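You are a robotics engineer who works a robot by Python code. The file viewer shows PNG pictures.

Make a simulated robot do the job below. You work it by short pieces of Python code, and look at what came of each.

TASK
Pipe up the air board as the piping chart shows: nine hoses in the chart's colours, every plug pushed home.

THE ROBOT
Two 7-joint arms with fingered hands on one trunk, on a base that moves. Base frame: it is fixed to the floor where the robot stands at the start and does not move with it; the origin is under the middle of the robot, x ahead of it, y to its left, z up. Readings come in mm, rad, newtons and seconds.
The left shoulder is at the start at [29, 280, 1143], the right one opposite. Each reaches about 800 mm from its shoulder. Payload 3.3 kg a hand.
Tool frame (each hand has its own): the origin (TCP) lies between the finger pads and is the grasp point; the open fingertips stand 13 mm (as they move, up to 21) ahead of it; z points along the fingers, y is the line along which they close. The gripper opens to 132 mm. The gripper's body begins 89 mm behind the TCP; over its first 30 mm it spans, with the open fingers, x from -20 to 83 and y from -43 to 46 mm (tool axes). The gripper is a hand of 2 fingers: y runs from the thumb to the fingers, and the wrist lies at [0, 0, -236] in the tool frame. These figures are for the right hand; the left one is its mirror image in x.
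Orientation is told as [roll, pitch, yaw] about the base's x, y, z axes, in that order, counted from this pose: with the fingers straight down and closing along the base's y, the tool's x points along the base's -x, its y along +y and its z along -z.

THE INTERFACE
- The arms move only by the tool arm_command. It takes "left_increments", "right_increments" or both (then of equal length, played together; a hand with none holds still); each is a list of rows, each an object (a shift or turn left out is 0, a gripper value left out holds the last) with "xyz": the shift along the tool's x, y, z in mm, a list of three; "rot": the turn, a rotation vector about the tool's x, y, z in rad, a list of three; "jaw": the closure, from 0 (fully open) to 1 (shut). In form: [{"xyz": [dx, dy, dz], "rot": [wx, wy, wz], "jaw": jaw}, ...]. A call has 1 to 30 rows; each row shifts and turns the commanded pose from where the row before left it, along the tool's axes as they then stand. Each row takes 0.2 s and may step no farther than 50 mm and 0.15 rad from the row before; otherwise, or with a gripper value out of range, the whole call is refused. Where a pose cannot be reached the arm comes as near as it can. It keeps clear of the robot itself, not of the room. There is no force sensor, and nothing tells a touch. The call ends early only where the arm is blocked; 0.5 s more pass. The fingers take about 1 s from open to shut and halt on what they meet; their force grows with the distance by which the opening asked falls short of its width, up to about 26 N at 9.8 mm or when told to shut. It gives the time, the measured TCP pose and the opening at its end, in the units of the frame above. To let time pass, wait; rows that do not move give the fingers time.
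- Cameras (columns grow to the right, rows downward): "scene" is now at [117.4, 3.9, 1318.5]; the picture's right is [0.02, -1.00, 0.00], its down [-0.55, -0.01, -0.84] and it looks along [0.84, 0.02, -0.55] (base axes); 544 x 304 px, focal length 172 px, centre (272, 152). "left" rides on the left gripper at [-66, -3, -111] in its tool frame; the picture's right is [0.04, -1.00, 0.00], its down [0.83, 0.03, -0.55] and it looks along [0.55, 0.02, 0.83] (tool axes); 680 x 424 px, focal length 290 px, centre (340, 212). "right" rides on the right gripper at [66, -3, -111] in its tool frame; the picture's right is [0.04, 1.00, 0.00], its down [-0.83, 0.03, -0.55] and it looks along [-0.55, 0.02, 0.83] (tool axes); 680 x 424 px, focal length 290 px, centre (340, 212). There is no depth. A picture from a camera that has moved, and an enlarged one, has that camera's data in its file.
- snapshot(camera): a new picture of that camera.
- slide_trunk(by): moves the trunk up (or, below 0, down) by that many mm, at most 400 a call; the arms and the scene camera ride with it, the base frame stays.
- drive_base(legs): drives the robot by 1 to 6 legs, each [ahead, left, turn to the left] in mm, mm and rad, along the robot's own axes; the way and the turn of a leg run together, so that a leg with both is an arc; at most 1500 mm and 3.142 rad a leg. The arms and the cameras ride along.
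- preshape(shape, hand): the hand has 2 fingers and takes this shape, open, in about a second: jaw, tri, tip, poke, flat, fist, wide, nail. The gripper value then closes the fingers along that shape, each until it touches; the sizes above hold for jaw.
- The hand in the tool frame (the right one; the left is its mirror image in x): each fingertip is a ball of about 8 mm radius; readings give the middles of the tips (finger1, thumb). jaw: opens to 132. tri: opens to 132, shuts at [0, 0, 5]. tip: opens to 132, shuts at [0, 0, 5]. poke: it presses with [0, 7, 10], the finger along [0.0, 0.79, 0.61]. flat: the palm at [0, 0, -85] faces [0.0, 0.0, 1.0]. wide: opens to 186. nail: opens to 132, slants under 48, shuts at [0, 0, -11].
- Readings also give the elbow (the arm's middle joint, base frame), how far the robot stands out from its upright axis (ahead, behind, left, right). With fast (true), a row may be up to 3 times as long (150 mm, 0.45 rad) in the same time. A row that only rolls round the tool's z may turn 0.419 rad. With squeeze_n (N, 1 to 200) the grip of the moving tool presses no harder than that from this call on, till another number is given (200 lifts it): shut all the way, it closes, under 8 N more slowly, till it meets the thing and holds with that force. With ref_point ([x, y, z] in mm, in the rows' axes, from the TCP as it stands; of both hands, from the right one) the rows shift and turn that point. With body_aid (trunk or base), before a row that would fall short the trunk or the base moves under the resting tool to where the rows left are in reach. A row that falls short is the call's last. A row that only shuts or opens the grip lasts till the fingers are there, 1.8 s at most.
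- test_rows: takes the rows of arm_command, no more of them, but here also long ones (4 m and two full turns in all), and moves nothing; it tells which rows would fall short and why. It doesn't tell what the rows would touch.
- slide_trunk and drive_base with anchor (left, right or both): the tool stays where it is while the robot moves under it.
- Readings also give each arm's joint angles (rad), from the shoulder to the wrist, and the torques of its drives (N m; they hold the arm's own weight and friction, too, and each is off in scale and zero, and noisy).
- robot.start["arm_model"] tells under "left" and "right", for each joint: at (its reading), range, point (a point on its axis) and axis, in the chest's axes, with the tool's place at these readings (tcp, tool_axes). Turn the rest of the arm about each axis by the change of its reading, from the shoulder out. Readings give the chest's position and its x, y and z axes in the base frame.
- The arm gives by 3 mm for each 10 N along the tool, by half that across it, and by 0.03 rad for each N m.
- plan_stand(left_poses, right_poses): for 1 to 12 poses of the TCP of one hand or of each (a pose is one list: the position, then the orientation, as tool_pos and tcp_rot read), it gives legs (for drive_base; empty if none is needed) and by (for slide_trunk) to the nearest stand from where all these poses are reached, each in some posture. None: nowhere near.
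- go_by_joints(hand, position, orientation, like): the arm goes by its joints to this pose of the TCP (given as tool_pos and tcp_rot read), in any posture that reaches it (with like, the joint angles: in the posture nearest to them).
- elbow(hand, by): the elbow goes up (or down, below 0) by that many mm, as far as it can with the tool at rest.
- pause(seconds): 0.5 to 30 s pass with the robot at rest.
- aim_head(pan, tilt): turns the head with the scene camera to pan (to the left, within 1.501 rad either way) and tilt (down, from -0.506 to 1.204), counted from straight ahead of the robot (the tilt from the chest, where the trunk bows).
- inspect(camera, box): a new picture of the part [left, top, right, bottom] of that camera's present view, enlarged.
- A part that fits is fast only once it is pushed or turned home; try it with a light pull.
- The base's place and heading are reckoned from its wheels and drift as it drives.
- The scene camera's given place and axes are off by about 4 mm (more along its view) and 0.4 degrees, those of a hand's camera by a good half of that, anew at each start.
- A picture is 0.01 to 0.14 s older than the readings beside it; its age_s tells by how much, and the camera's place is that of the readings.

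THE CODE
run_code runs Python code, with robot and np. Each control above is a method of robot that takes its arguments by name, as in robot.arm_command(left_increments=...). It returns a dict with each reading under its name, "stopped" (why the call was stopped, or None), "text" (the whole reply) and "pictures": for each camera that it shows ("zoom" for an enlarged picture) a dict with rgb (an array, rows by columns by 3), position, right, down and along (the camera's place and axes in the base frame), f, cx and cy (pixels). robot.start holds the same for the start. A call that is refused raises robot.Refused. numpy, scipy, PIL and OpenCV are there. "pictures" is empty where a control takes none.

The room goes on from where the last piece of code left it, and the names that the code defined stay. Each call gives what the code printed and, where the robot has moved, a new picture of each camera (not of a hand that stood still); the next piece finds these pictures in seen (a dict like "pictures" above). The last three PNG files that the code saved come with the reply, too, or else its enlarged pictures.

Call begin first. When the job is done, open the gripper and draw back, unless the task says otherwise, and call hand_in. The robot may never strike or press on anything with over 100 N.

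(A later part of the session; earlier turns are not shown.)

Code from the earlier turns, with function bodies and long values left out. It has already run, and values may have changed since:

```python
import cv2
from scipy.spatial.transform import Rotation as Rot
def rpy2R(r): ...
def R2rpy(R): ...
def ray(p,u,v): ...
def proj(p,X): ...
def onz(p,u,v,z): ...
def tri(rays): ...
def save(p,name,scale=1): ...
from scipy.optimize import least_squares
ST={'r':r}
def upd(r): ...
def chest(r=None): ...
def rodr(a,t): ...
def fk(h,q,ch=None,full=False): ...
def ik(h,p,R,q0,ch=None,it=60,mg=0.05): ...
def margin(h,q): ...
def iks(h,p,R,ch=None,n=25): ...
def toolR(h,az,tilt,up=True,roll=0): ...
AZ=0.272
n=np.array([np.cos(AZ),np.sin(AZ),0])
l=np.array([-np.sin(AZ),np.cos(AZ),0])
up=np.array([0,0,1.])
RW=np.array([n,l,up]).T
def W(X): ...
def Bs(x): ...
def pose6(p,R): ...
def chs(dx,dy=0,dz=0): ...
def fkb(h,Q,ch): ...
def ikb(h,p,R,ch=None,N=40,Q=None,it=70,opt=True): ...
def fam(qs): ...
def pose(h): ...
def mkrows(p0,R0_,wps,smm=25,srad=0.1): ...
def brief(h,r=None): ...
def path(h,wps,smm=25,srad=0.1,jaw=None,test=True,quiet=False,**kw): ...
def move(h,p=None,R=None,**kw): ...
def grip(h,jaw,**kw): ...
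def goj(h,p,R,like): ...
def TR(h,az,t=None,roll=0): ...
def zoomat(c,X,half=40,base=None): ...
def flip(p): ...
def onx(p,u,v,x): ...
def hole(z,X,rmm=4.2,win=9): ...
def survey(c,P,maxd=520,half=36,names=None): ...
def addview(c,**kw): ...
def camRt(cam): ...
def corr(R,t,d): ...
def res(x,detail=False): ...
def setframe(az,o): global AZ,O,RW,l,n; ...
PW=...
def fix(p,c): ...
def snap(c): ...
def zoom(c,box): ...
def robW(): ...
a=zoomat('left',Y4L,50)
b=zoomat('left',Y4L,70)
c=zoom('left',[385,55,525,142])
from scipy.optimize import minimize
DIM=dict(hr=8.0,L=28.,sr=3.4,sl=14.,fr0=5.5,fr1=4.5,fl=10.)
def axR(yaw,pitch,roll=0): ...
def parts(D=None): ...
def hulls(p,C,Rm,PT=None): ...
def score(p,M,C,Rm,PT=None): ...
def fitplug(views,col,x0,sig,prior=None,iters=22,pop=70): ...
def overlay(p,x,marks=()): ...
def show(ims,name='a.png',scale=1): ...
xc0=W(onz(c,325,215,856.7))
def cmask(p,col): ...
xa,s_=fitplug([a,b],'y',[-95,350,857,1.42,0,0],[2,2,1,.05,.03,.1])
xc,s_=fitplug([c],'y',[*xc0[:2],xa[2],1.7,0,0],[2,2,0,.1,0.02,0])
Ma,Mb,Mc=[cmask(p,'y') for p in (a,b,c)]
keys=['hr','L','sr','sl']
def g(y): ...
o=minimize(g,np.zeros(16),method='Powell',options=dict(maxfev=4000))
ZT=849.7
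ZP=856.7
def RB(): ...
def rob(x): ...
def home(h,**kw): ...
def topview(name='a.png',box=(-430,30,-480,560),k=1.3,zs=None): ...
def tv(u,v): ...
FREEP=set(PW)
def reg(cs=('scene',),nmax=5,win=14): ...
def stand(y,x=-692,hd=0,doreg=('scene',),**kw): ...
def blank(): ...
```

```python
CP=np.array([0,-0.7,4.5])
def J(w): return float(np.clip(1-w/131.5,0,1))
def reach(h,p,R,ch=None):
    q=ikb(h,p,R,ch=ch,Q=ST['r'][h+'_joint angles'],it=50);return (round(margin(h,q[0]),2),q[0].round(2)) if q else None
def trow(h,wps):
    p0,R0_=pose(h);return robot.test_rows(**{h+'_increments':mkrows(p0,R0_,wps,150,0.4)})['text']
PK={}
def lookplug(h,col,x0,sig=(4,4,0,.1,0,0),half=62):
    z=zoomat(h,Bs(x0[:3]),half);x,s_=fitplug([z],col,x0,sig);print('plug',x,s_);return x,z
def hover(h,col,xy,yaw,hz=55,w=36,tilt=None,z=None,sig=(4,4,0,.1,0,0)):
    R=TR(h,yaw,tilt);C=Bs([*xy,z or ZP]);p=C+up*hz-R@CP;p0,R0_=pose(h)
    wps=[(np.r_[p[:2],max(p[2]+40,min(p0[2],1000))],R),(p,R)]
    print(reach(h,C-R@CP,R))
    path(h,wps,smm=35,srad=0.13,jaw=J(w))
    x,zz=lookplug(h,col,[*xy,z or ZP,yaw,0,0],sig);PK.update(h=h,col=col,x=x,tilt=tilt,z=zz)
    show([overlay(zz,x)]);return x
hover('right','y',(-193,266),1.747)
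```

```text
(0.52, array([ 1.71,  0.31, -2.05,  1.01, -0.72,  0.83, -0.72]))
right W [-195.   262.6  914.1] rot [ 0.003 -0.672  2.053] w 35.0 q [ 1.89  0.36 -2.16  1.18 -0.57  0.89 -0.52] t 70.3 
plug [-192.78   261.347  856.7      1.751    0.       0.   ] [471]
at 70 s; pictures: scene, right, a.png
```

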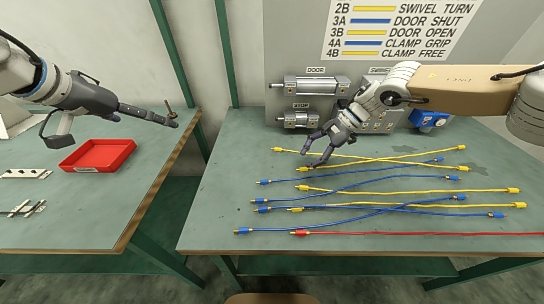

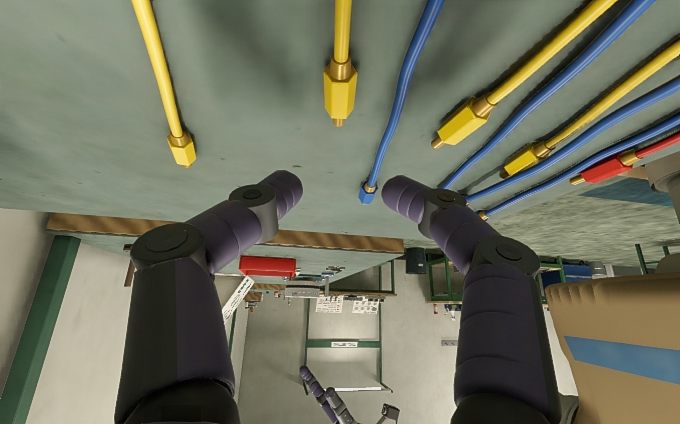

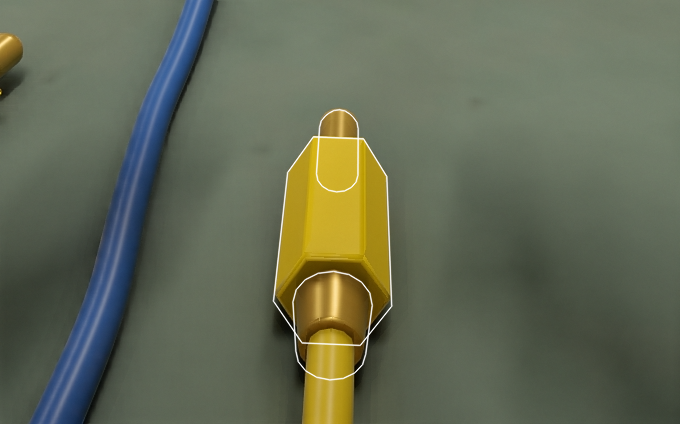

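```python
DIM.update(fr0=5.1,fr1=4.2,fl=7.7);PARTS=parts()
def gpose(h,x,back=1.0,tilt=None,zc=None):
    R=TR(h,x[3],tilt);C=Bs(x[:3])-back*axR(x[3],0)[:,0];C[2]=max(ZT+8.2,x[2]) if zc is None else zc
    return C-R@CP,R
def lower(hz=16,w=30):
    h=PK['h'];p,R=gpose(h,PK['x'],tilt=PK['tilt']);move(h,p+up*hz,R,smm=15,jaw=J(w))
    z=zoomat(h,Bs(PK['x'][:3]),62);x,s_=fitplug([PK['z'],z],PK['col'],PK['x'],[1.5,1.5,1.5,.04,.03,0.1]);print('plug',x,s_);PK['x']=x
    show([overlay(PK['z'],x)[:,140:540],overlay(z,x)]);return x
lower()
```

```text
right W [-193.8  257.3  878.8] rot [ 0.    -0.67   2.061] w 31.5 q [ 1.81  0.34 -2.18  1.12 -0.54  0.87 -0.56] t 71.4 
plug [-193.227  262.204  855.642    1.748    0.02    -0.158] [432, 285]
at 71 s; pictures: scene, right, a.png
```

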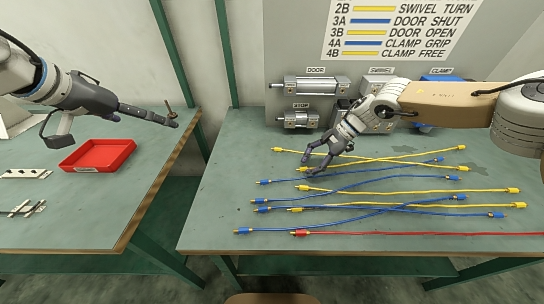

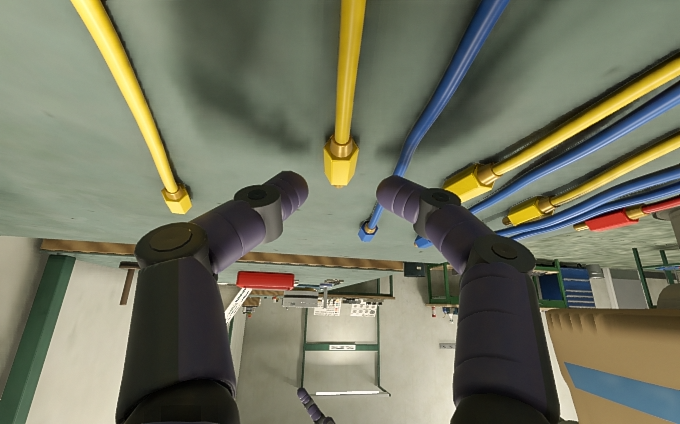

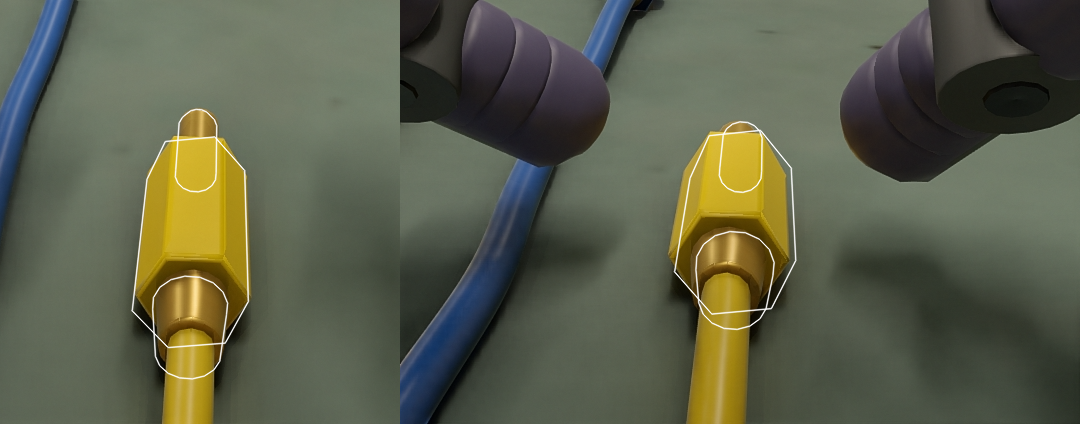

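```python
_parts=parts
def parts(D=None):
    D=D or DIM;P=_parts(D);t=np.arange(12)*np.pi/6;x=-D['L']/2-D['fl']
    return P+[np.r_[np.c_[np.full(12,x),3*np.cos(t),3*np.sin(t)],np.c_[np.full(12,x-10),3*np.cos(t),3*np.sin(t)]]]
PARTS=parts()
def score(p,M,C,Rm,PT=None):
    hs=hulls(p,C,Rm,PT);al=np.vstack([h_[:,0] for h_ in hs])/16;H,Wd=M[0].shape
    x0,y0=np.maximum(al.min(0).astype(int)-2,0);x1,y1=np.minimum(al.max(0).astype(int)+3,[Wd,H])
    if x1<=x0+1 or y1<=y0+1: return 0
    ms=[]
    for grp in (hs[:1],hs[1:3],hs[3:]):
        m=np.zeros((y1-y0,x1-x0),np.uint8)
        for h_ in grp: cv2.fillConvexPoly(m,h_-np.array([x0,y0],np.int32)*16,255,cv2.LINE_8,4)
        ms.append(m.astype(np.float32)/255)
    a0=M[0][y0:y1,x0:x1];a1=M[1][y0:y1,x0:x1];mb=np.maximum(ms[0],ms[2]);both=np.minimum(mb,ms[1])
    s=((mb-both)*a0).sum()+((ms[1]-both)*a1).sum()+(both*np.maximum(a0,a1)).sum()
    s-=0.7*((ms[2]*(1-np.maximum(ms[0],ms[1])))*a0).sum()   # the stub counts little
    return s/p['_s2']
z=zoomat('right',Bs(PK['x'][:3]),62)
x,s_=fitplug([z],'y',[-193,262,ZP,1.75,0,0],[2,2,0,.05,0,0]);print(x,s_)
x2,s_=fitplug([z],'y',x,[2,2,1,.05,0,0]);print(x2,s_)
M=cmask(z,'y');mi=lambda m:np.ascontiguousarray(np.repeat(((m+1)*127).astype(np.uint8)[::-1,::-1,None],3,2))
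show([overlay(z,x)[:,190:490],overlay(z,x2)[:,190:490],mi(M[0])[:,140:540],mi(M[1])[:,190:490]])
```

```text
[-193.601  259.724  856.7      1.753    0.       0.   ] [326]
[-193.866  260.964  856.228    1.75     0.       0.   ] [317]
at 71 s; pictures: a.png
```

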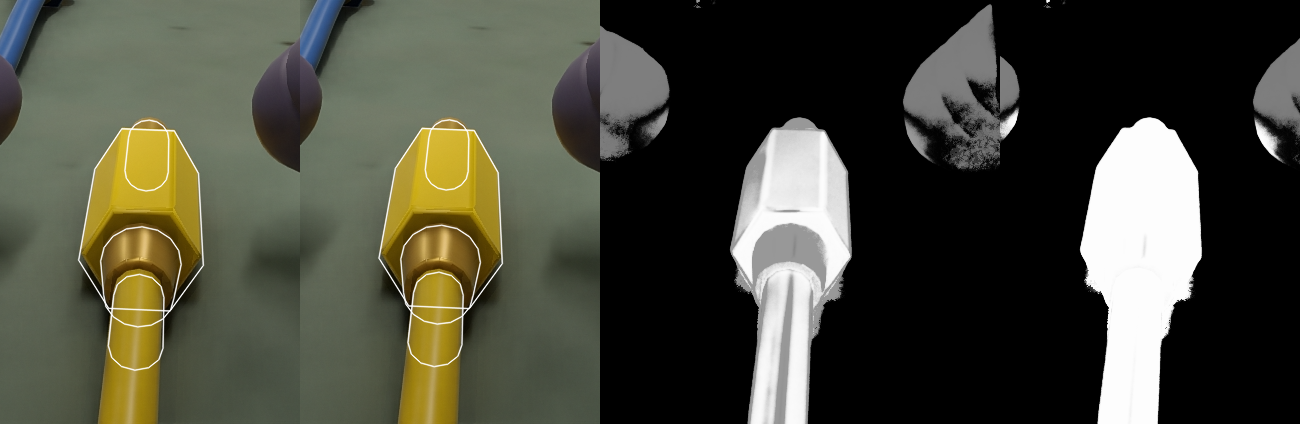

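```python
PK['x']=np.array([-193.8,262.5,ZP,1.75,0,0])
h='right';p,R=gpose(h,PK['x'],zc=857.4);move(h,p+up*5,R,smm=10);move(h,p,R,smm=5)
z0=zoomat(h,Bs(PK['x'][:3]),62)
r=grip(h,1.0,squeeze_n=200);brief(h);print(r[h+'_fingertips'])
z1=zoomat(h,Bs(PK['x'][:3]),62)
move(h,p+up*40,R,smm=8);print(ST['r'][h+'_fingertips'])
z2=zoomat(h,Bs(PK['x'][:3])+up*40,62)
show([flip(z)[:,120:560] for z in (z0,z1,z2)])
```

```text
right W [-193.1  258.1  866.4] rot [-0.003 -0.672  2.062] w 31.5 q [ 1.78  0.34 -2.19  1.11 -0.52  0.86 -0.57] t 72.2 
right W [-192.8  258.2  865.3] rot [ 0.006 -0.673  2.048] w 32.3 q [ 1.78  0.34 -2.18  1.1  -0.52  0.86 -0.57] t 72.9 
right W [-193.   258.3  865. ] rot [ 0.007 -0.672  2.048] w 12.4 q [ 1.78  0.34 -2.18  1.1  -0.52  0.86 -0.57] t 75.2 
[[0.2, 22.9, 4.6], [0.0, -2.5, 3.5]]
right W [-193.4  257.5  896.1] rot [-0.002 -0.669  2.061] w 1.5 q [ 1.85  0.35 -2.17  1.15 -0.56  0.88 -0.55] t 76.7 
[[0.1, 12.7, 4.6], [0.6, -4.6, 3.9]]
at 77 s; pictures: scene, right, a.png
```

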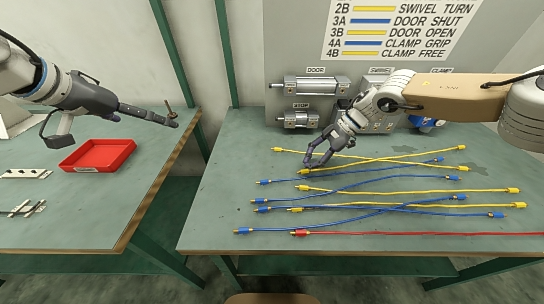

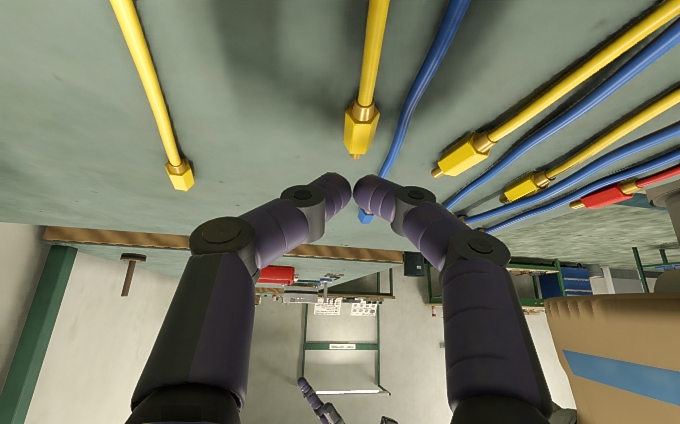

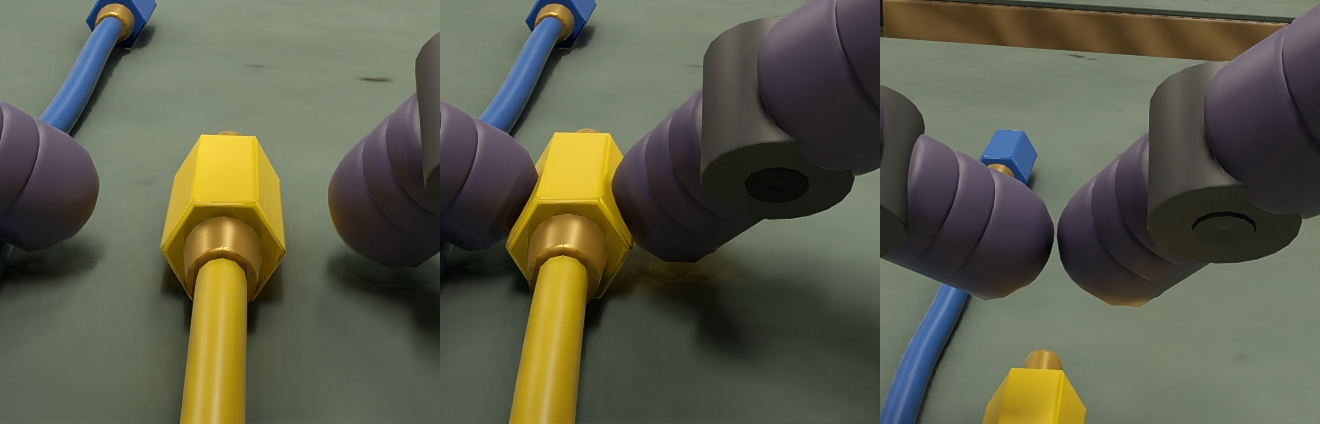

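```python
def hover(h,col,xy,yaw,hz=45,w=12,tilt=None,z=None,sig=(4,4,0,.1,0,0),back=0):
    R=TR(h,yaw,tilt);C=Bs([*xy,z or ZP]);p=C+up*hz-R@CP-back*axR(yaw,0)[:,0];p0,R0_=pose(h)
    wps=[(p,R)]
    if np.linalg.norm((p-p0)[:2])>40: wps=[(np.r_[p[:2],max(p[2]+40,min(p0[2],1000))],R)]+wps
    print(reach(h,C-R@CP,R))
    path(h,wps,smm=35,srad=0.13,jaw=J(w))
    x,zz=lookplug(h,col,[*xy,z or ZP,yaw,0,0],sig,half=75);PK.update(h=h,col=col,x=x,tilt=tilt,z=zz)
    ax=axR(x[3],0);mk=[Bs([x[0],x[1],ZT+3])+ax[:,0]*a_+ax[:,1]*b_ for a_,b_ in [(0,-28),(0,28),(-30,-23),(-30,23)]]
    show([overlay(zz,x,mk)]);return x
hover('right','y',(-201,262),1.78,hz=60)
```

```text
(0.53, array([ 1.71,  0.33, -2.03,  1.04, -0.75,  0.83, -0.76]))
right W [-201.3  259.7  919.6] rot [-0.012 -0.666  2.093] w 12.4 q [ 1.91  0.37 -2.16  1.2  -0.59  0.89 -0.55] t 77.4 
plug [-203.429  260.781  856.7      1.754    0.       0.   ] [472]
at 77 s; pictures: scene, right, a.png
```

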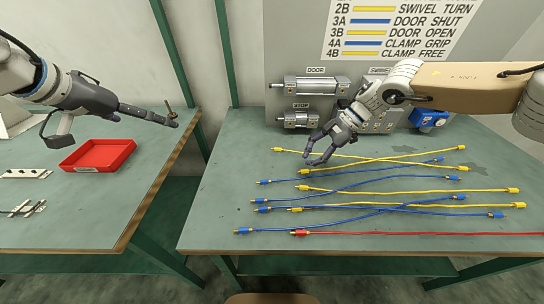

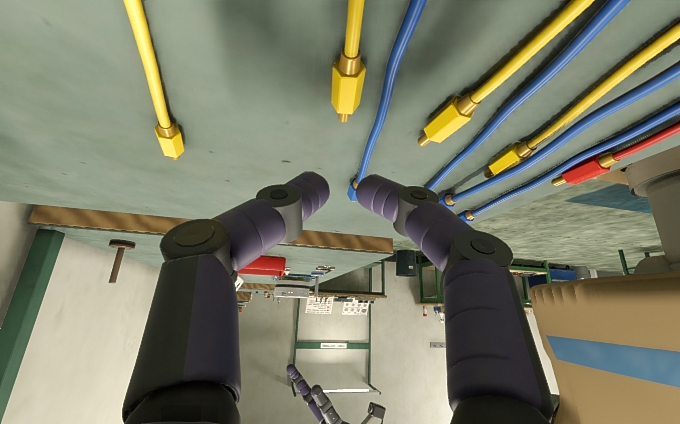

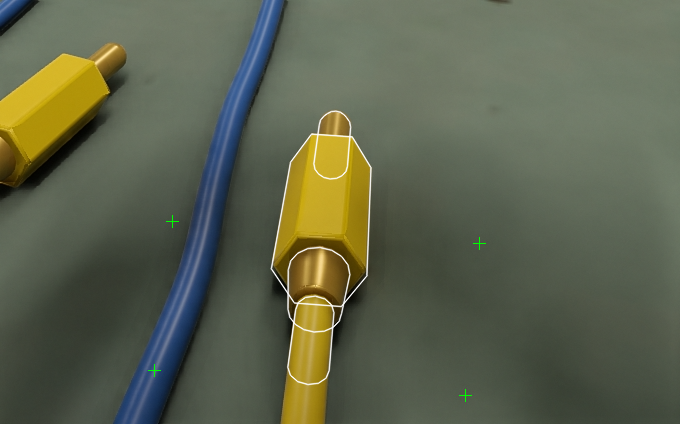

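```python
def ballz(h):
    p,R=pose(h);return np.array([(p+R@np.array(t))[2] for t in ST['r'][h+'_fingertips']]).round(1)
h='right';x=PK['x'];p,R=gpose(h,x,back=31,zc=858)
move(h,p+up*12,R,smm=15,jaw=J(9))
for dz in (4,1.5,-1):
    move(h,p+up*dz,R,smm=5,quiet=True);print(dz,(pose(h)[0]-p).round(1),ballz(h),ST['r'][h+'_fingertips'],ST['r'][h+'_joint torques'])
z0=zoomat(h,Bs(x[:3]),75);show([flip(z0)])
```

```text
right W [-199.1  227.6  871.7] rot [ 0.007 -0.674  2.063] w 7.9 q [ 1.82  0.41 -2.2   1.16 -0.55  0.89 -0.62] t 79.0 
4 [-0.9  0.9  5.9] [863.9 863.8] [[0.0, 12.7, 4.5], [0.2, -12.8, 4.5]] [16.2, 0.58, 4.89, -1.47, 0.89, 0.31, 0.08]
1.5 [0.6 1.4 3.1] [861.  860.7] [[0.0, 12.7, 4.5], [-0.5, -12.7, 5.5]] [14.73, 0.04, 3.71, -1.88, 0.46, 0.08, 0.11]
-1 [0.4 1.2 2.8] [860.8 860.5] [[0.0, 12.7, 4.5], [0.2, -13.0, 4.6]] [11.74, 0.75, 0.94, -0.87, -0.59, -0.57, 0.15]
at 81 s; pictures: scene, right, a.png
```

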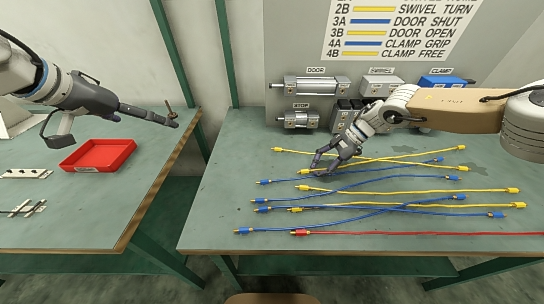

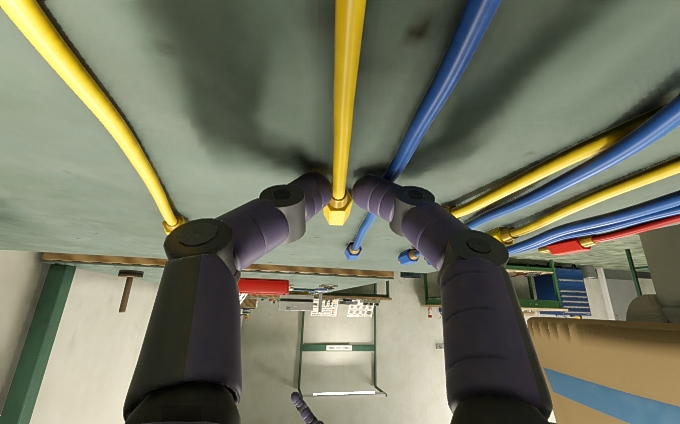

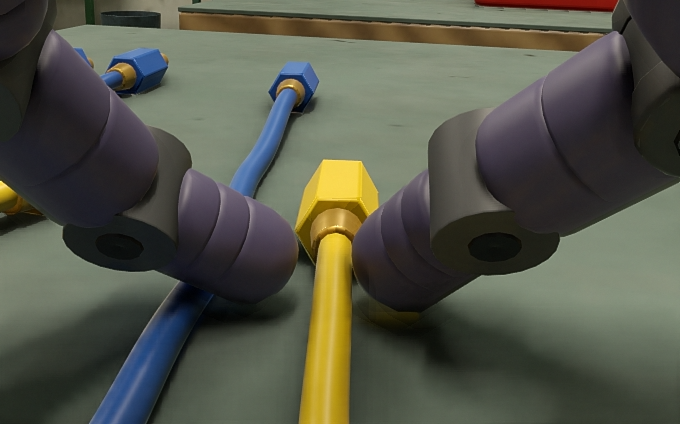

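```python
move(h,p+up*25,R,smm=10,quiet=True)
p2=p+n*42+l*30
move(h,p2+up*25,R,smm=15,quiet=True,jaw=J(18))
for dz in (8,4,2,0,-1.5):
    move(h,p2+up*dz,R,smm=5,quiet=True);print(dz,(pose(h)[0]-p2).round(1),ballz(h),ST['r'][h+'_fingertips'],ST['r'][h+'_joint torques'])
z0=zoomat(h,pose(h)[0],75);show([flip(z0)])
move(h,p2+up*25,R,smm=15,quiet=True);
```

```text
8 [-2.8 -0.3  8.1] [865.7 866.1] [[-0.5, 17.1, 5.4], [0.0, -18.3, 4.4]] [17.56, 0.92, 3.15, -2.53, 0.65, 0.32, 0.17]
4 [-0.2 -1.   4.2] [861.8 862.2] [[-0.5, 17.1, 5.4], [0.0, -18.3, 4.4]] [17.48, 0.02, 3.25, -2.32, 0.86, 0.43, 0.06]
2 [1.1 1.2 1.6] [859.2 859.7] [[-0.5, 17.1, 5.4], [0.0, -17.1, 4.3]] [15.07, -0.22, 2.55, -2.17, 0.6, 0.07, 0.13]
0 [0.8 0.7 1.9] [859.3 859.5] [[-0.5, 17.1, 5.4], [0.0, -18.6, 5.1]] [13.87, 0.42, 1.92, -0.71, -0.05, 0.1, 0.14]
-1.5 [0.6 0.4 1.6] [859.  859.3] [[-0.5, 17.1, 5.4], [0.0, -18.6, 5.1]] [9.42, 0.19, 0.34, 0.57, -0.68, -0.33, 0.18]
!! off target by 6.9 time_s: 89.2
left_tool_pos: [644.7, 712.8, 1079.7]
left_tcp_rot: [0.007, 0.666, -2.991]
left_gripper_width: 130.1
left_shape: jaw
left_fingertips: [[0.4, 73.4, 5.4], [-0.4, -74.1, 4.0]]
left_joint angles: [2.625, 0.935, -2.037, 2.196, -1.208, 0.096, 1.101]
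left_joint torques: [6.04, -5.68, 2.52, -2.
at 89 s; pictures: scene, right, a.png
```

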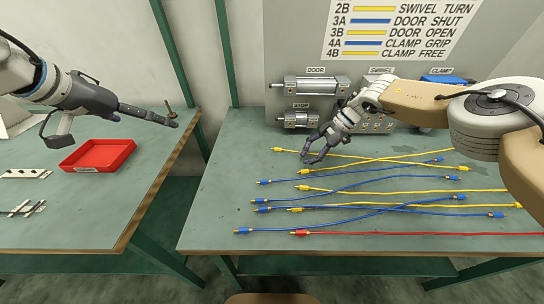

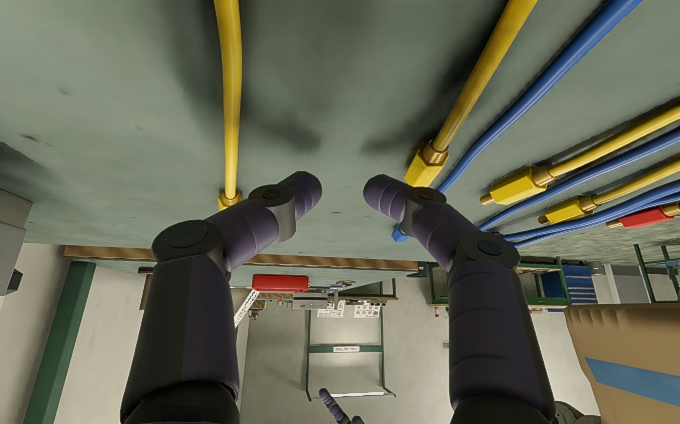

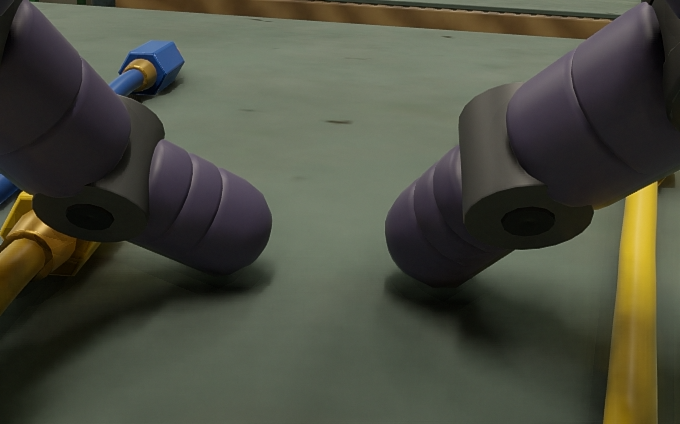

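```python
CMD={}
def cmd(h): return CMD.get(h) or pose(h)
def path(h,wps,smm=25,srad=0.1,jaw=None,quiet=False,free=True,**kw):
    p0,R0_=cmd(h);rows=mkrows(p0,R0_,wps,smm,srad)
    if jaw is not None: rows[0]['jaw']=jaw
    for i in range(0,len(rows),30):
        r=upd(robot.arm_command(**{h+'_increments':rows[i:i+30]},**kw))
        if r['stopped']: print('STOPPED',r['stopped']);break
    pc,Rc=wps[-1];pm,Rm=pose(h);err=np.linalg.norm(pm-pc);rv=Rot.from_matrix(Rm@Rc.T).as_rotvec()
    if r['stopped'] or (free and (err>6 or np.linalg.norm(rv)>0.04)):
        print('!! off target by',round(err,1),rv.round(3),r['text'][:r['text'].find('time_s')][:400]);CMD[h]=None
    elif free: CMD[h]=(pc+0.4*(pm-pc),Rot.from_rotvec(0.4*rv).as_matrix()@Rc)
    else: CMD[h]=(pc,Rc)
    if not quiet: brief(h)
    return r
def move(h,p=None,R=None,**kw):
    p0,R0_=cmd(h);return path(h,[(p0 if p is None else np.array(p,float),R0_ if R is None else R)],**kw)
def dmove(h,dW,**kw):
    kw.setdefault('free',False);p0,R0_=cmd(h);return path(h,[(p0+RW@np.array(dW,float),R0_)],**kw)
_stand=stand
def stand(*a,**k):
    CMD.clear();return _stand(*a,**k)
ZB=859.4
p,R=gpose(h,x,back=31,zc=ZB)
move(h,p+up*25,R,smm=15,jaw=J(7),quiet=True);move(h,p+up*6,R,smm=10,quiet=True);print(ballz(h))
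move(h,p+up*0.5,R,smm=5,free=False,quiet=True);print(ballz(h),ST['r'][h+'_joint torques'])
grip(h,J(40));print(ballz(h),ST['r'][h+'_fingertips'])
p,R=gpose(h,x,back=0,zc=ZB)
move(h,p+up*0.5,R,smm=6,free=False,quiet=True);print(ballz(h),ST['r'][h+'_fingertips'],ST['r'][h+'_joint torques'])
x,z0=lookplug(h,'y',x,(2,2,0,.05,0,0),75);show([overlay(z0,x)])
```

```text
[866.5 866.2]
[861.7 861.5] [14.91, 0.91, 4.06, -1.13, 0.46, 0.04, 0.09]
[860.2 861. ] [[0.3, 25.8, 5.2], [-0.1, -27.0, 4.5]]
[861.  860.6] [[-0.5, 28.1, 5.2], [-0.4, -28.4, 5.5]] [13.18, -0.8, 3.14, -0.97, 0.33, -0.16, -0.02]
plug [-203.566  262.267  856.7      1.757    0.       0.   ] [283]
at 96 s; pictures: scene, right, a.png
```

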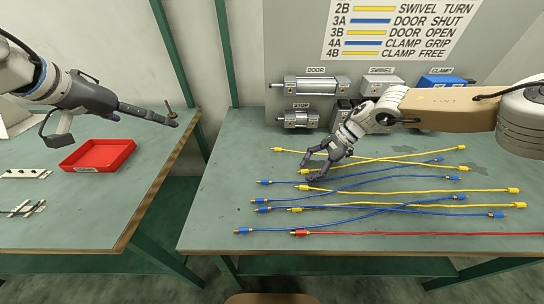

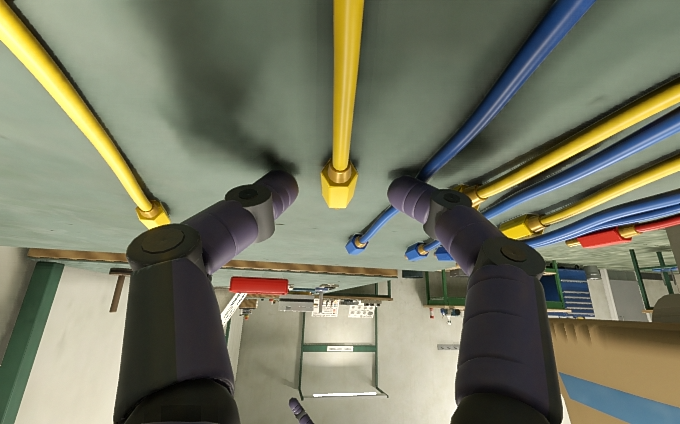

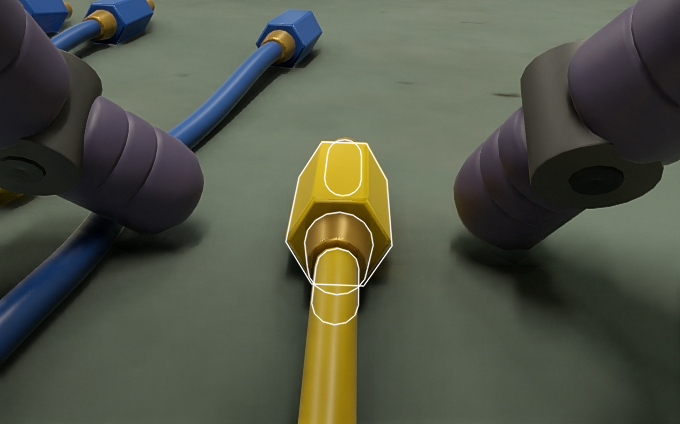

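```python
grip(h,J(21));print(ballz(h),ST['r'][h+'_fingertips'],ST['r'][h+'_joint torques'])
dmove(h,[0,0,-0.8],quiet=True);print(ballz(h),ST['r'][h+'_joint torques'])
z0=zoomat(h,Bs(x[:3]),55)
r=grip(h,1.0);brief(h);print(ballz(h),r[h+'_fingertips'])
z1=zoomat(h,Bs(x[:3]),55)
dmove(h,[0,0,40],smm=8);print(ST['r'][h+'_fingertips'])
z2=zoomat(h,Bs(x[:3])+up*40,55)
show([flip(z)[:,120:560] for z in (z0,z1,z2)])
```

```text
[861.3 861.4] [[-0.2, 10.6, 2.1], [0.1, -13.0, 1.7]] [15.69, 0.78, 4.27, -1.52, 0.61, 0.32, 0.09]
[859.2 859.9] [13.86, 0.01, 3.41, -0.91, 0.4, 0.14, 0.13]
right W [-203.2  258.   863.5] rot [-0.003 -0.671  2.066] w 14.3 q [ 1.81  0.36 -2.23  1.2  -0.46  0.83 -0.52] t 98.5 
[861.4 861.1] [[-0.1, 11.6, 2.7], [-0.2, -11.6, 3.2]]
right W [-204.   258.4  903.4] rot [-0.002 -0.676  2.063] w 7.7 q [ 1.9   0.38 -2.2   1.24 -0.5   0.86 -0.49] t 100.0 
[[-0.4, 6.5, 3.5], [0.4, -8.1, 3.0]]
at 100 s; pictures: scene, right, a.png
```

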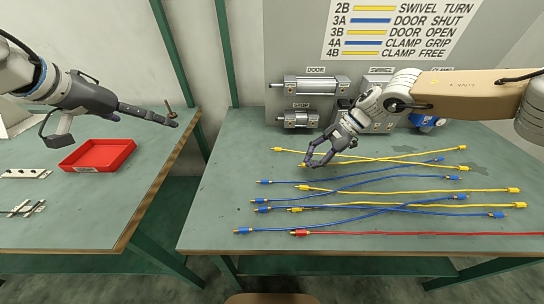

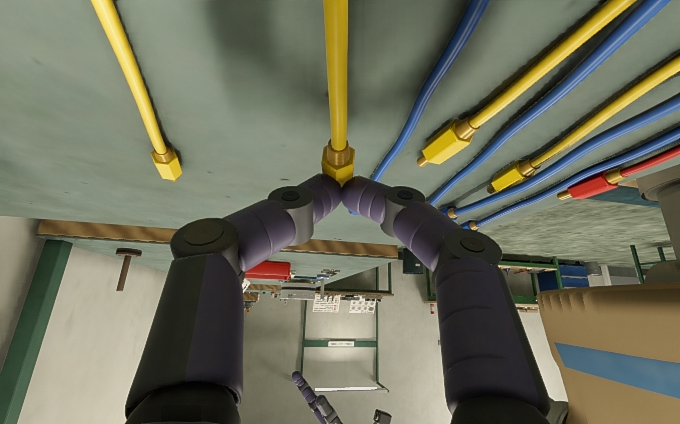

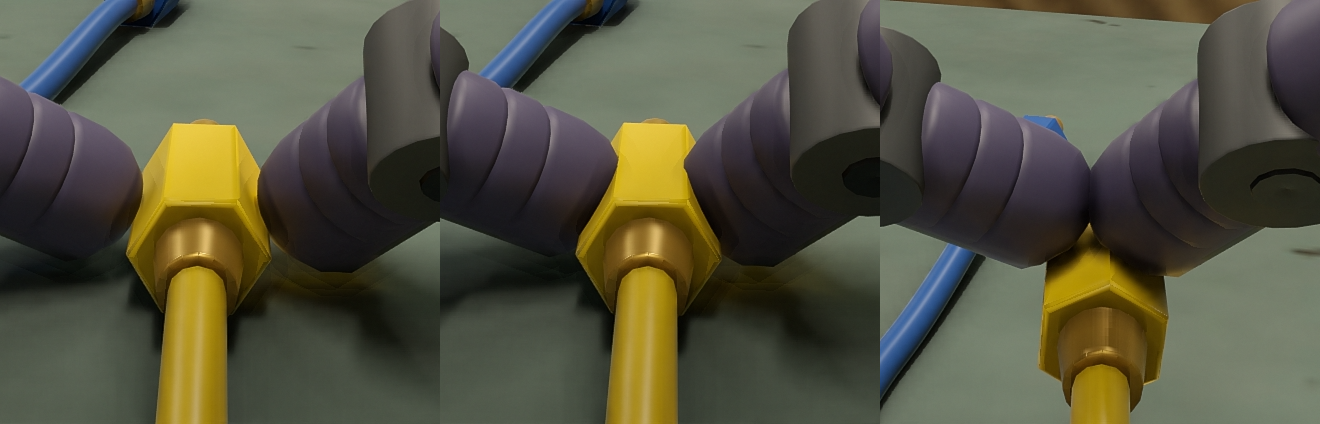

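```python
Cc=pose('right')[0]+pose('right')[1]@CP
move('left',Bs([-190,440,915]),TR('left',-1.5,0.8),smm=35,srad=0.13)
a=zoomat('left',Cc,40);b=zoomat('scene',Cc,25);print(ST['r']['right_fingertips'],ST['r']['right_gripper_width'])
show([flip(a),b['rgb']])
```

```text
left W [-190.1  439.   916. ] rot [-0.002  0.771  1.946] w 130.1 q [ 1.86  0.47 -2.1   1.41 -0.41  0.6  -0.22] t 102.8 
[[-0.4, 6.5, 3.5], [-0.1, -8.3, 2.9]] 7.7
at 103 s; pictures: scene, left, a.png
```

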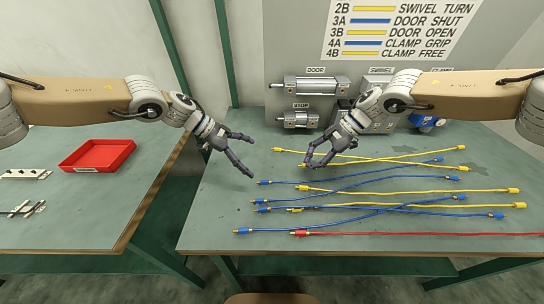

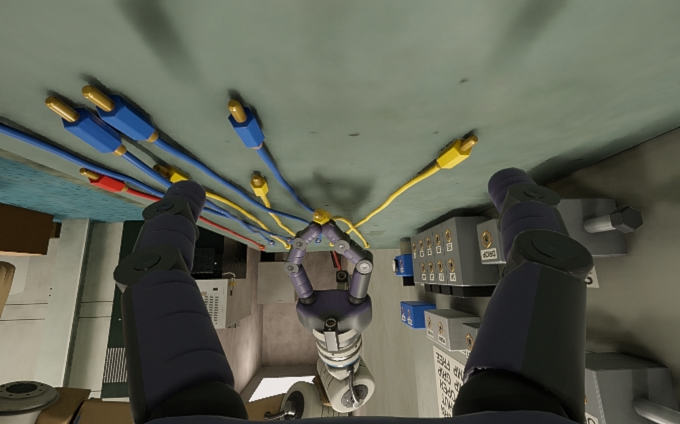

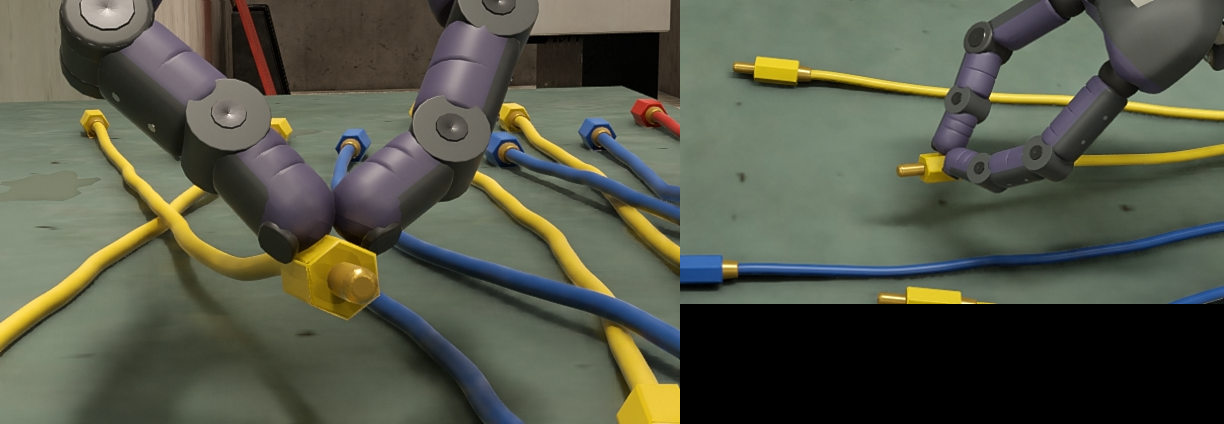

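```python
dmove(h,[35,0,0],smm=10,quiet=True);dmove(h,[0,0,-30],smm=6,quiet=True);print(ballz(h))
grip(h,J(30));dmove(h,[0,0,45],smm=15,free=True)
Cc=pose('right')[0];ims=[]
ims.append(flip(zoomat('left',Cc,45)))
upd(robot.preshape(shape='nail',hand='right'))
for w in (40,28,16):
    r=grip(h,J(w));print(w,r['right_gripper_width'],r['right_fingertips']);ims.append(flip(zoomat('left',Cc,45)))
save(np.vstack([np.hstack(ims[:2]),np.hstack(ims[2:])]),'a.png')
```

```text
[871.2 871.8]
right W [-169.3  259.6  917.8] rot [-0.002 -0.676  2.063] w 30.4 q [ 1.87  0.26 -2.25  0.96 -0.5   1.04 -0.52] t 107.8 
40 37.8 [[0.0, 24.2, -12.2], [-0.1, -28.8, -10.9]]
28 25.9 [[0.5, 18.9, -12.6], [0.5, -22.9, -12.1]]
16 14.7 [[-0.3, 13.5, -10.5], [-0.7, -17.3, -12.2]]
at 113 s; pictures: scene, right, a.png
```

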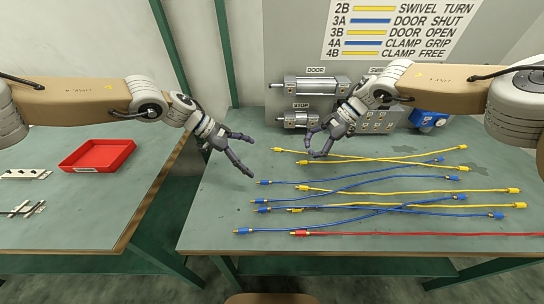

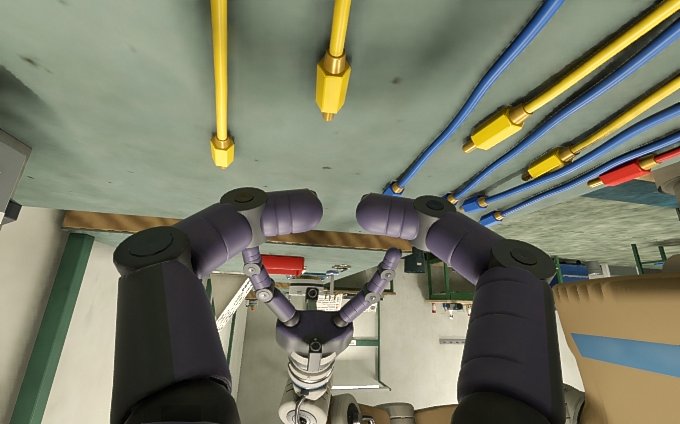

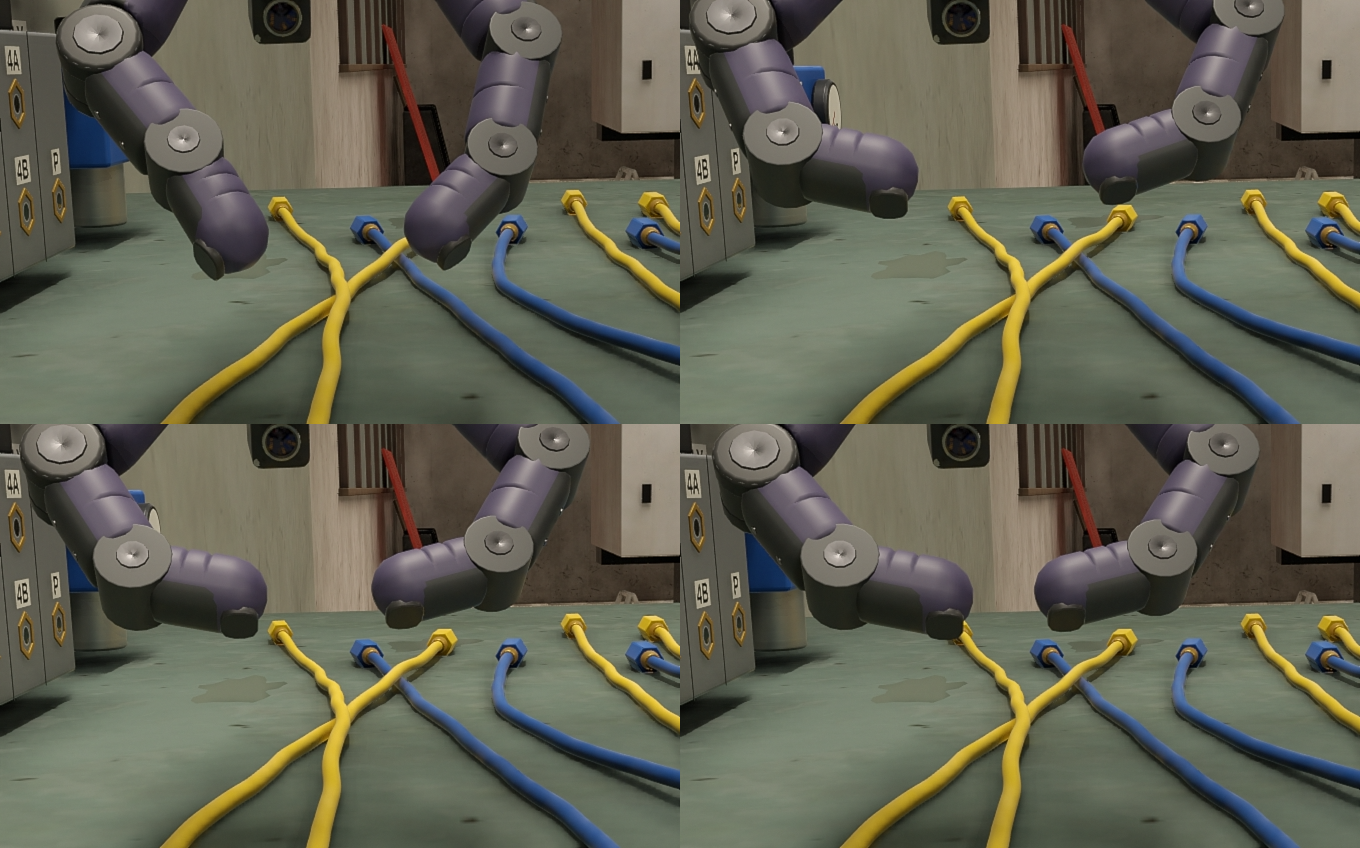

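```python
upd(robot.preshape(shape='jaw',hand='right'));CMD.clear()
x=hover('right','y',(-168,262),1.72,hz=45,w=26,tilt=0.75)
p,R=gpose(h,x,back=0,tilt=0.75,zc=859)
move(h,p+up*8,R,smm=15,quiet=True);print(ballz(h),ST['r'][h+'_joint torques'])
for dz in (3,1,-0.5,-1.5):
    move(h,p+up*dz,R,smm=5,quiet=True,free=dz>2);print(dz,ballz(h),ST['r'][h+'_fingertips'],ST['r'][h+'_joint torques'])
move('left',Bs([-180,400,880]),TR('left',-1.42,0.75),smm=35,srad=0.13)
a=zoomat('left',Bs(x[:3]),36);b=zoomat('right',Bs(x[:3]),55);show([flip(a),flip(b)])
```

```text
(0.49, array([ 1.62,  0.29, -2.08,  0.8 , -0.57,  1.03, -0.71]))
right W [-169.1  257.4  905.3] rot [-0.008 -0.813  2.028] w 47.6 q [ 1.77  0.36 -2.15  0.98 -0.44  1.02 -0.52] t 116.0 
plug [-163.056  262.585  856.7      1.669    0.       0.   ] [386]
[864.2 864.8] [17.04, 1.03, 4.34, -1.35, 0.89, 0.31, 0.09]
3 [860.5 861.5] [[0.6, 21.6, 5.1], [0.4, -21.5, 4.1]] [17.27, 0.98, 4.8, -1.1, 0.92, 0.31, 0.13]
1 [860.2 861.2] [[0.6, 21.6, 5.1], [0.4, -21.5, 4.1]] [16.42, 0.08, 3.96, -1.19, 0.85, 0.42, 0.06]
-0.5 [860.1 861.1] [[0.6, 21.6, 5.1], [0.4, -21.5, 4.1]] [14.8, 0.95, 3.03, -1.68, 0.43, 0.04, 0.11]
-1.5 [859.3 859.8] [[0.6, 21.6, 5.1], [-0.2, -21.0, 5.6]] [13.49, -0.22, 2.36, -1.38, 0.24, -0.38, 0.12]
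left W [-181.8  398.1  879.2] rot [0.    0.821 2.021] w 130.1 q [ 1.73  0.4  -2.05  1.36 -0.34  0.46 -0.18] t 121.3
at 121 s; pictures: scene, right, left, a.png
```

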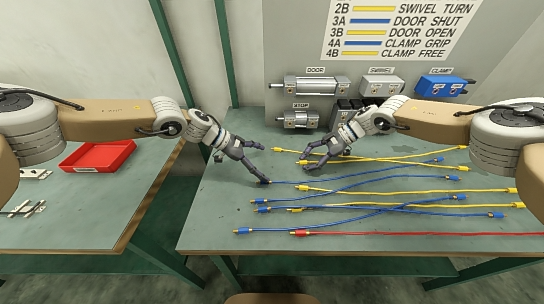

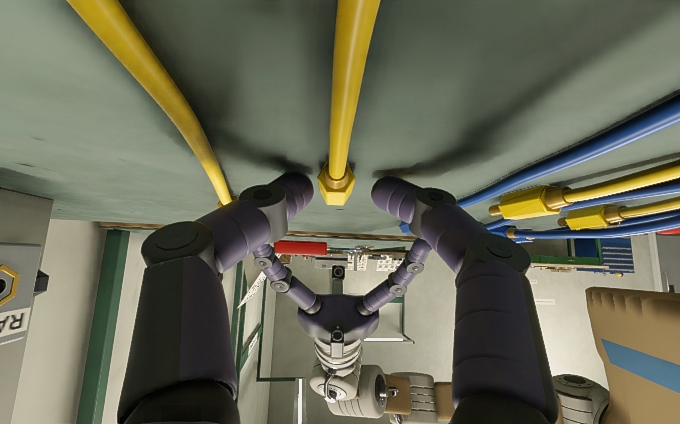

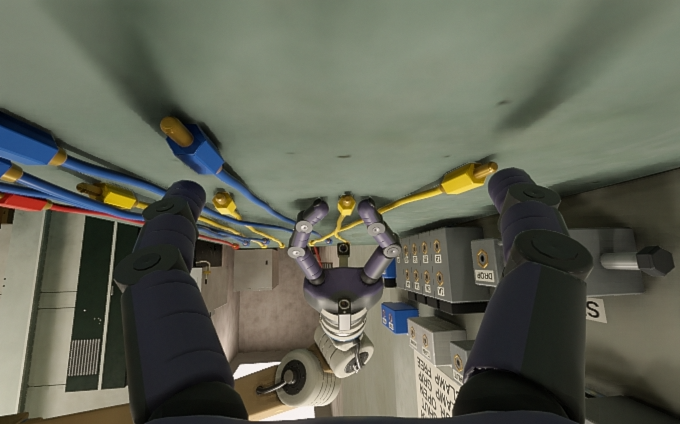

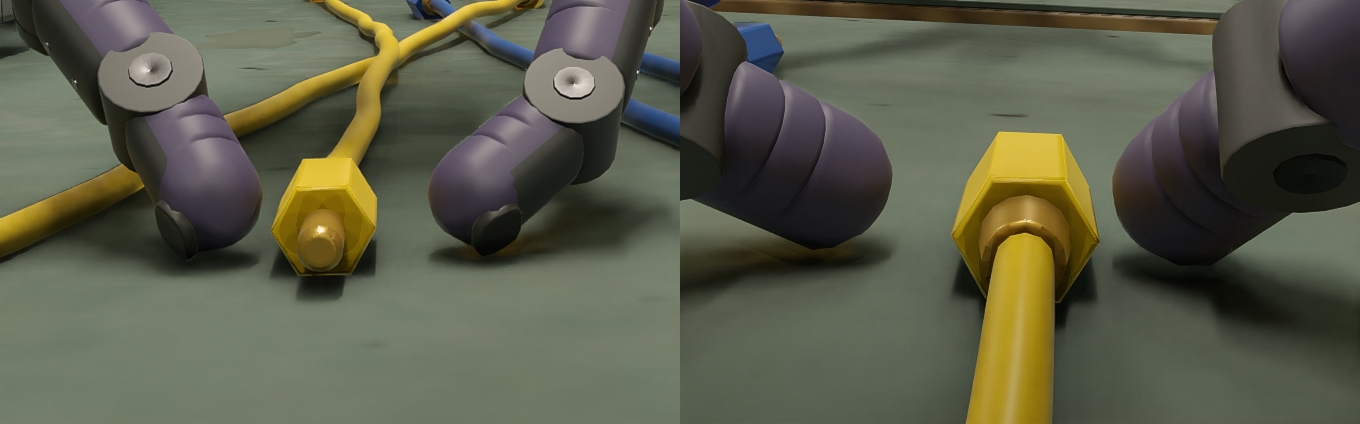

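```python
def both(): 
    Cc=pose('right')[0]+pose('right')[1]@CP
    return np.vstack([flip(zoomat('left',Cc,36))[60:360,170:510],flip(zoomat('right',Cc,55))[60:360,170:510]])
def st(h): r=ST['r'];print(ballz(h),r[h+'_gripper_width'],r[h+'_fingertips'],r[h+'_joint torques'],r['time_s'])
dmove(h,[2.5,0.3,2],quiet=True);st(h)
dmove(h,[0,0,-1.3],quiet=True);st(h)
grip(h,1.0,squeeze_n=5);st(h);ims=[both()]
dmove(h,[0,0,16],smm=8,quiet=True);st(h);ims.append(both())
upd(robot.pause(seconds=3));st(h);ims.append(both())
show(ims)
```

```text
[860.2 860.1] 26.4 [[0.3, 21.8, 5.2], [0.8, -23.4, 4.9]] [16.71, 0.96, 4.09, -1.3, 0.73, 0.1, 0.1] 121.8
[859.7 860. ] 25.0 [[0.0, 21.3, 5.0], [0.1, -21.9, 4.7]] [14.88, 0.16, 2.97, -1.37, 0.46, 0.23, 0.11] 122.5
[859.7 859.9] 9.6 [[-0.1, 14.0, 5.4], [-0.4, -14.4, 5.7]] [14.73, 0.39, 3.08, -0.38, 0.37, 0.19, 0.11] 123.2
[875.3 876. ] 5.6 [[-0.6, 7.5, 4.6], [-0.1, -9.7, 3.0]] [16.56, 0.01, 4.36, -1.76, 1.04, 0.43, 0.1] 124.1
[875.1 874.8] 0.1 [[-0.7, 4.8, 5.5], [-0.4, -6.3, 5.6]] [17.11, 0.48, 4.43, -1.48, 0.95, 0.38, 0.09] 127.1
at 127 s; pictures: scene, right, a.png
```

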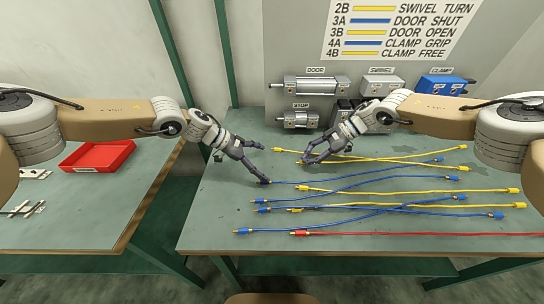

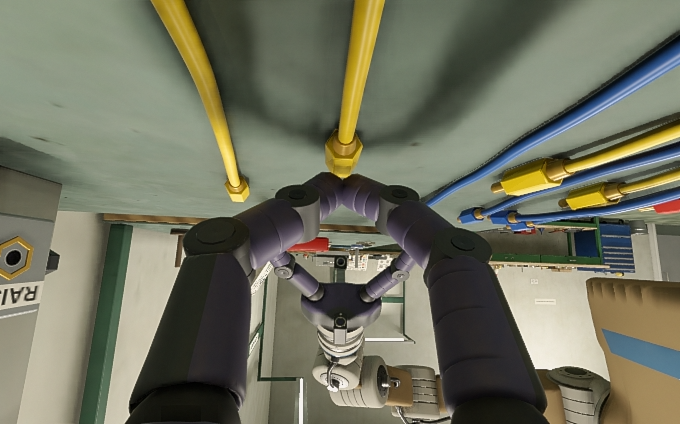

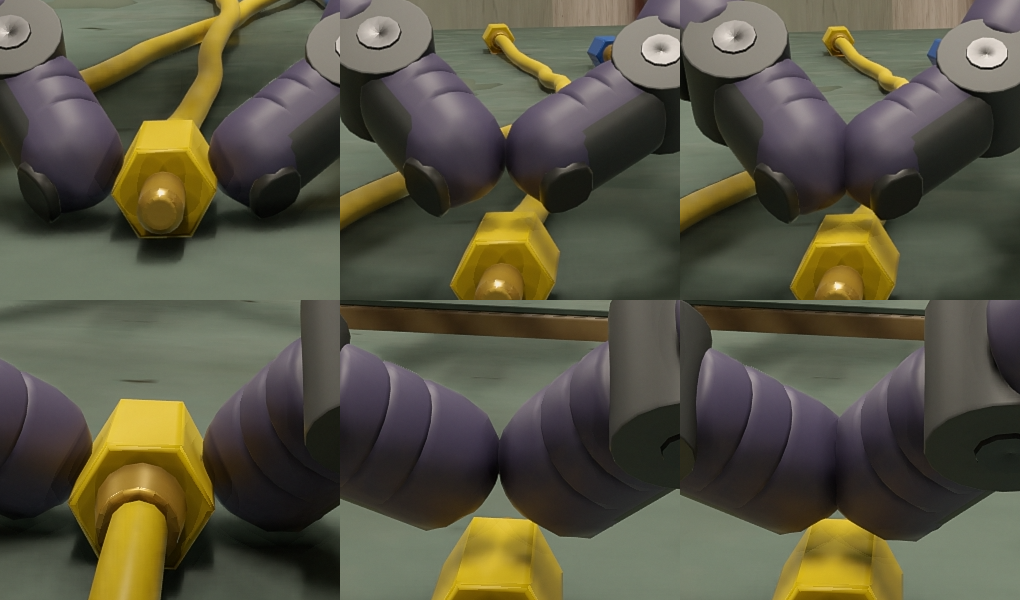

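```python
dmove('left',[0,0,25],smm=15,free=True,quiet=True)
dmove(h,[0,0,20],smm=15,free=True,quiet=True,jaw=J(20))
x=hover('right','y',(-163,262),1.67,hz=45,w=18,tilt=0.8)
p,R=gpose(h,x,back=18.5,tilt=0.8,zc=859.5)
move(h,p+up*8,R,smm=15,quiet=True);st(h)
move(h,p+up*0,R,smm=5,quiet=True,free=False);st(h);ims=[both()]
grip(h,1.0,squeeze_n=10);st(h);ims.append(both())
dmove(h,[0,0,16],smm=8,quiet=True);st(h);ims.append(both())
upd(robot.pause(seconds=3));st(h);ims.append(both())
show(ims)
```

```text
(0.52, array([ 1.64,  0.3 , -2.05,  0.85, -0.62,  0.94, -0.69]))
right W [-164.3  259.   907.4] rot [ 0.004 -0.772  1.972] w 18.1 q [ 1.79  0.35 -2.15  1.   -0.48  0.96 -0.49] t 129.3 
plug [-161.95   258.528  856.7      1.648    0.       0.   ] [410]
[866.3 868.7] 18.1 [[0.7, 18.0, 5.4], [-0.9, -17.0, 3.5]] [16.25, -0.23, 3.97, -1.76, 0.95, 0.42, 0.07] 130.6
[859.  861.5] 18.1 [[0.7, 18.0, 5.4], [-0.9, -17.0, 3.5]] [14.84, -0.24, 3.55, -1.6, 0.5, 0.15, 0.14] 131.3
[860. 860.] 5.4 [[0.2, 11.4, 4.8], [-0.2, -11.2, 5.3]] [15.09, 0.56, 3.16, -0.85, 0.39, 0.04, 0.09] 132.0
[873.8 873.9] 0.0 [[-0.1, 9.1, 6.5], [-0.1, -10.0, 6.3]] [16.65, -0.02, 4.43, -2.01, 0.87, 0.45, 0.14] 133.0
[873.4 873.5] 0.0 [[-0.1, 9.1, 6.5], [-0.1, -10.0, 6.3]] [16.97, 0.32, 4.49, -1.56, 0.95, 0.4, 0.11] 136.2
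at 136 s; pictures: scene, right, left, a.png
```

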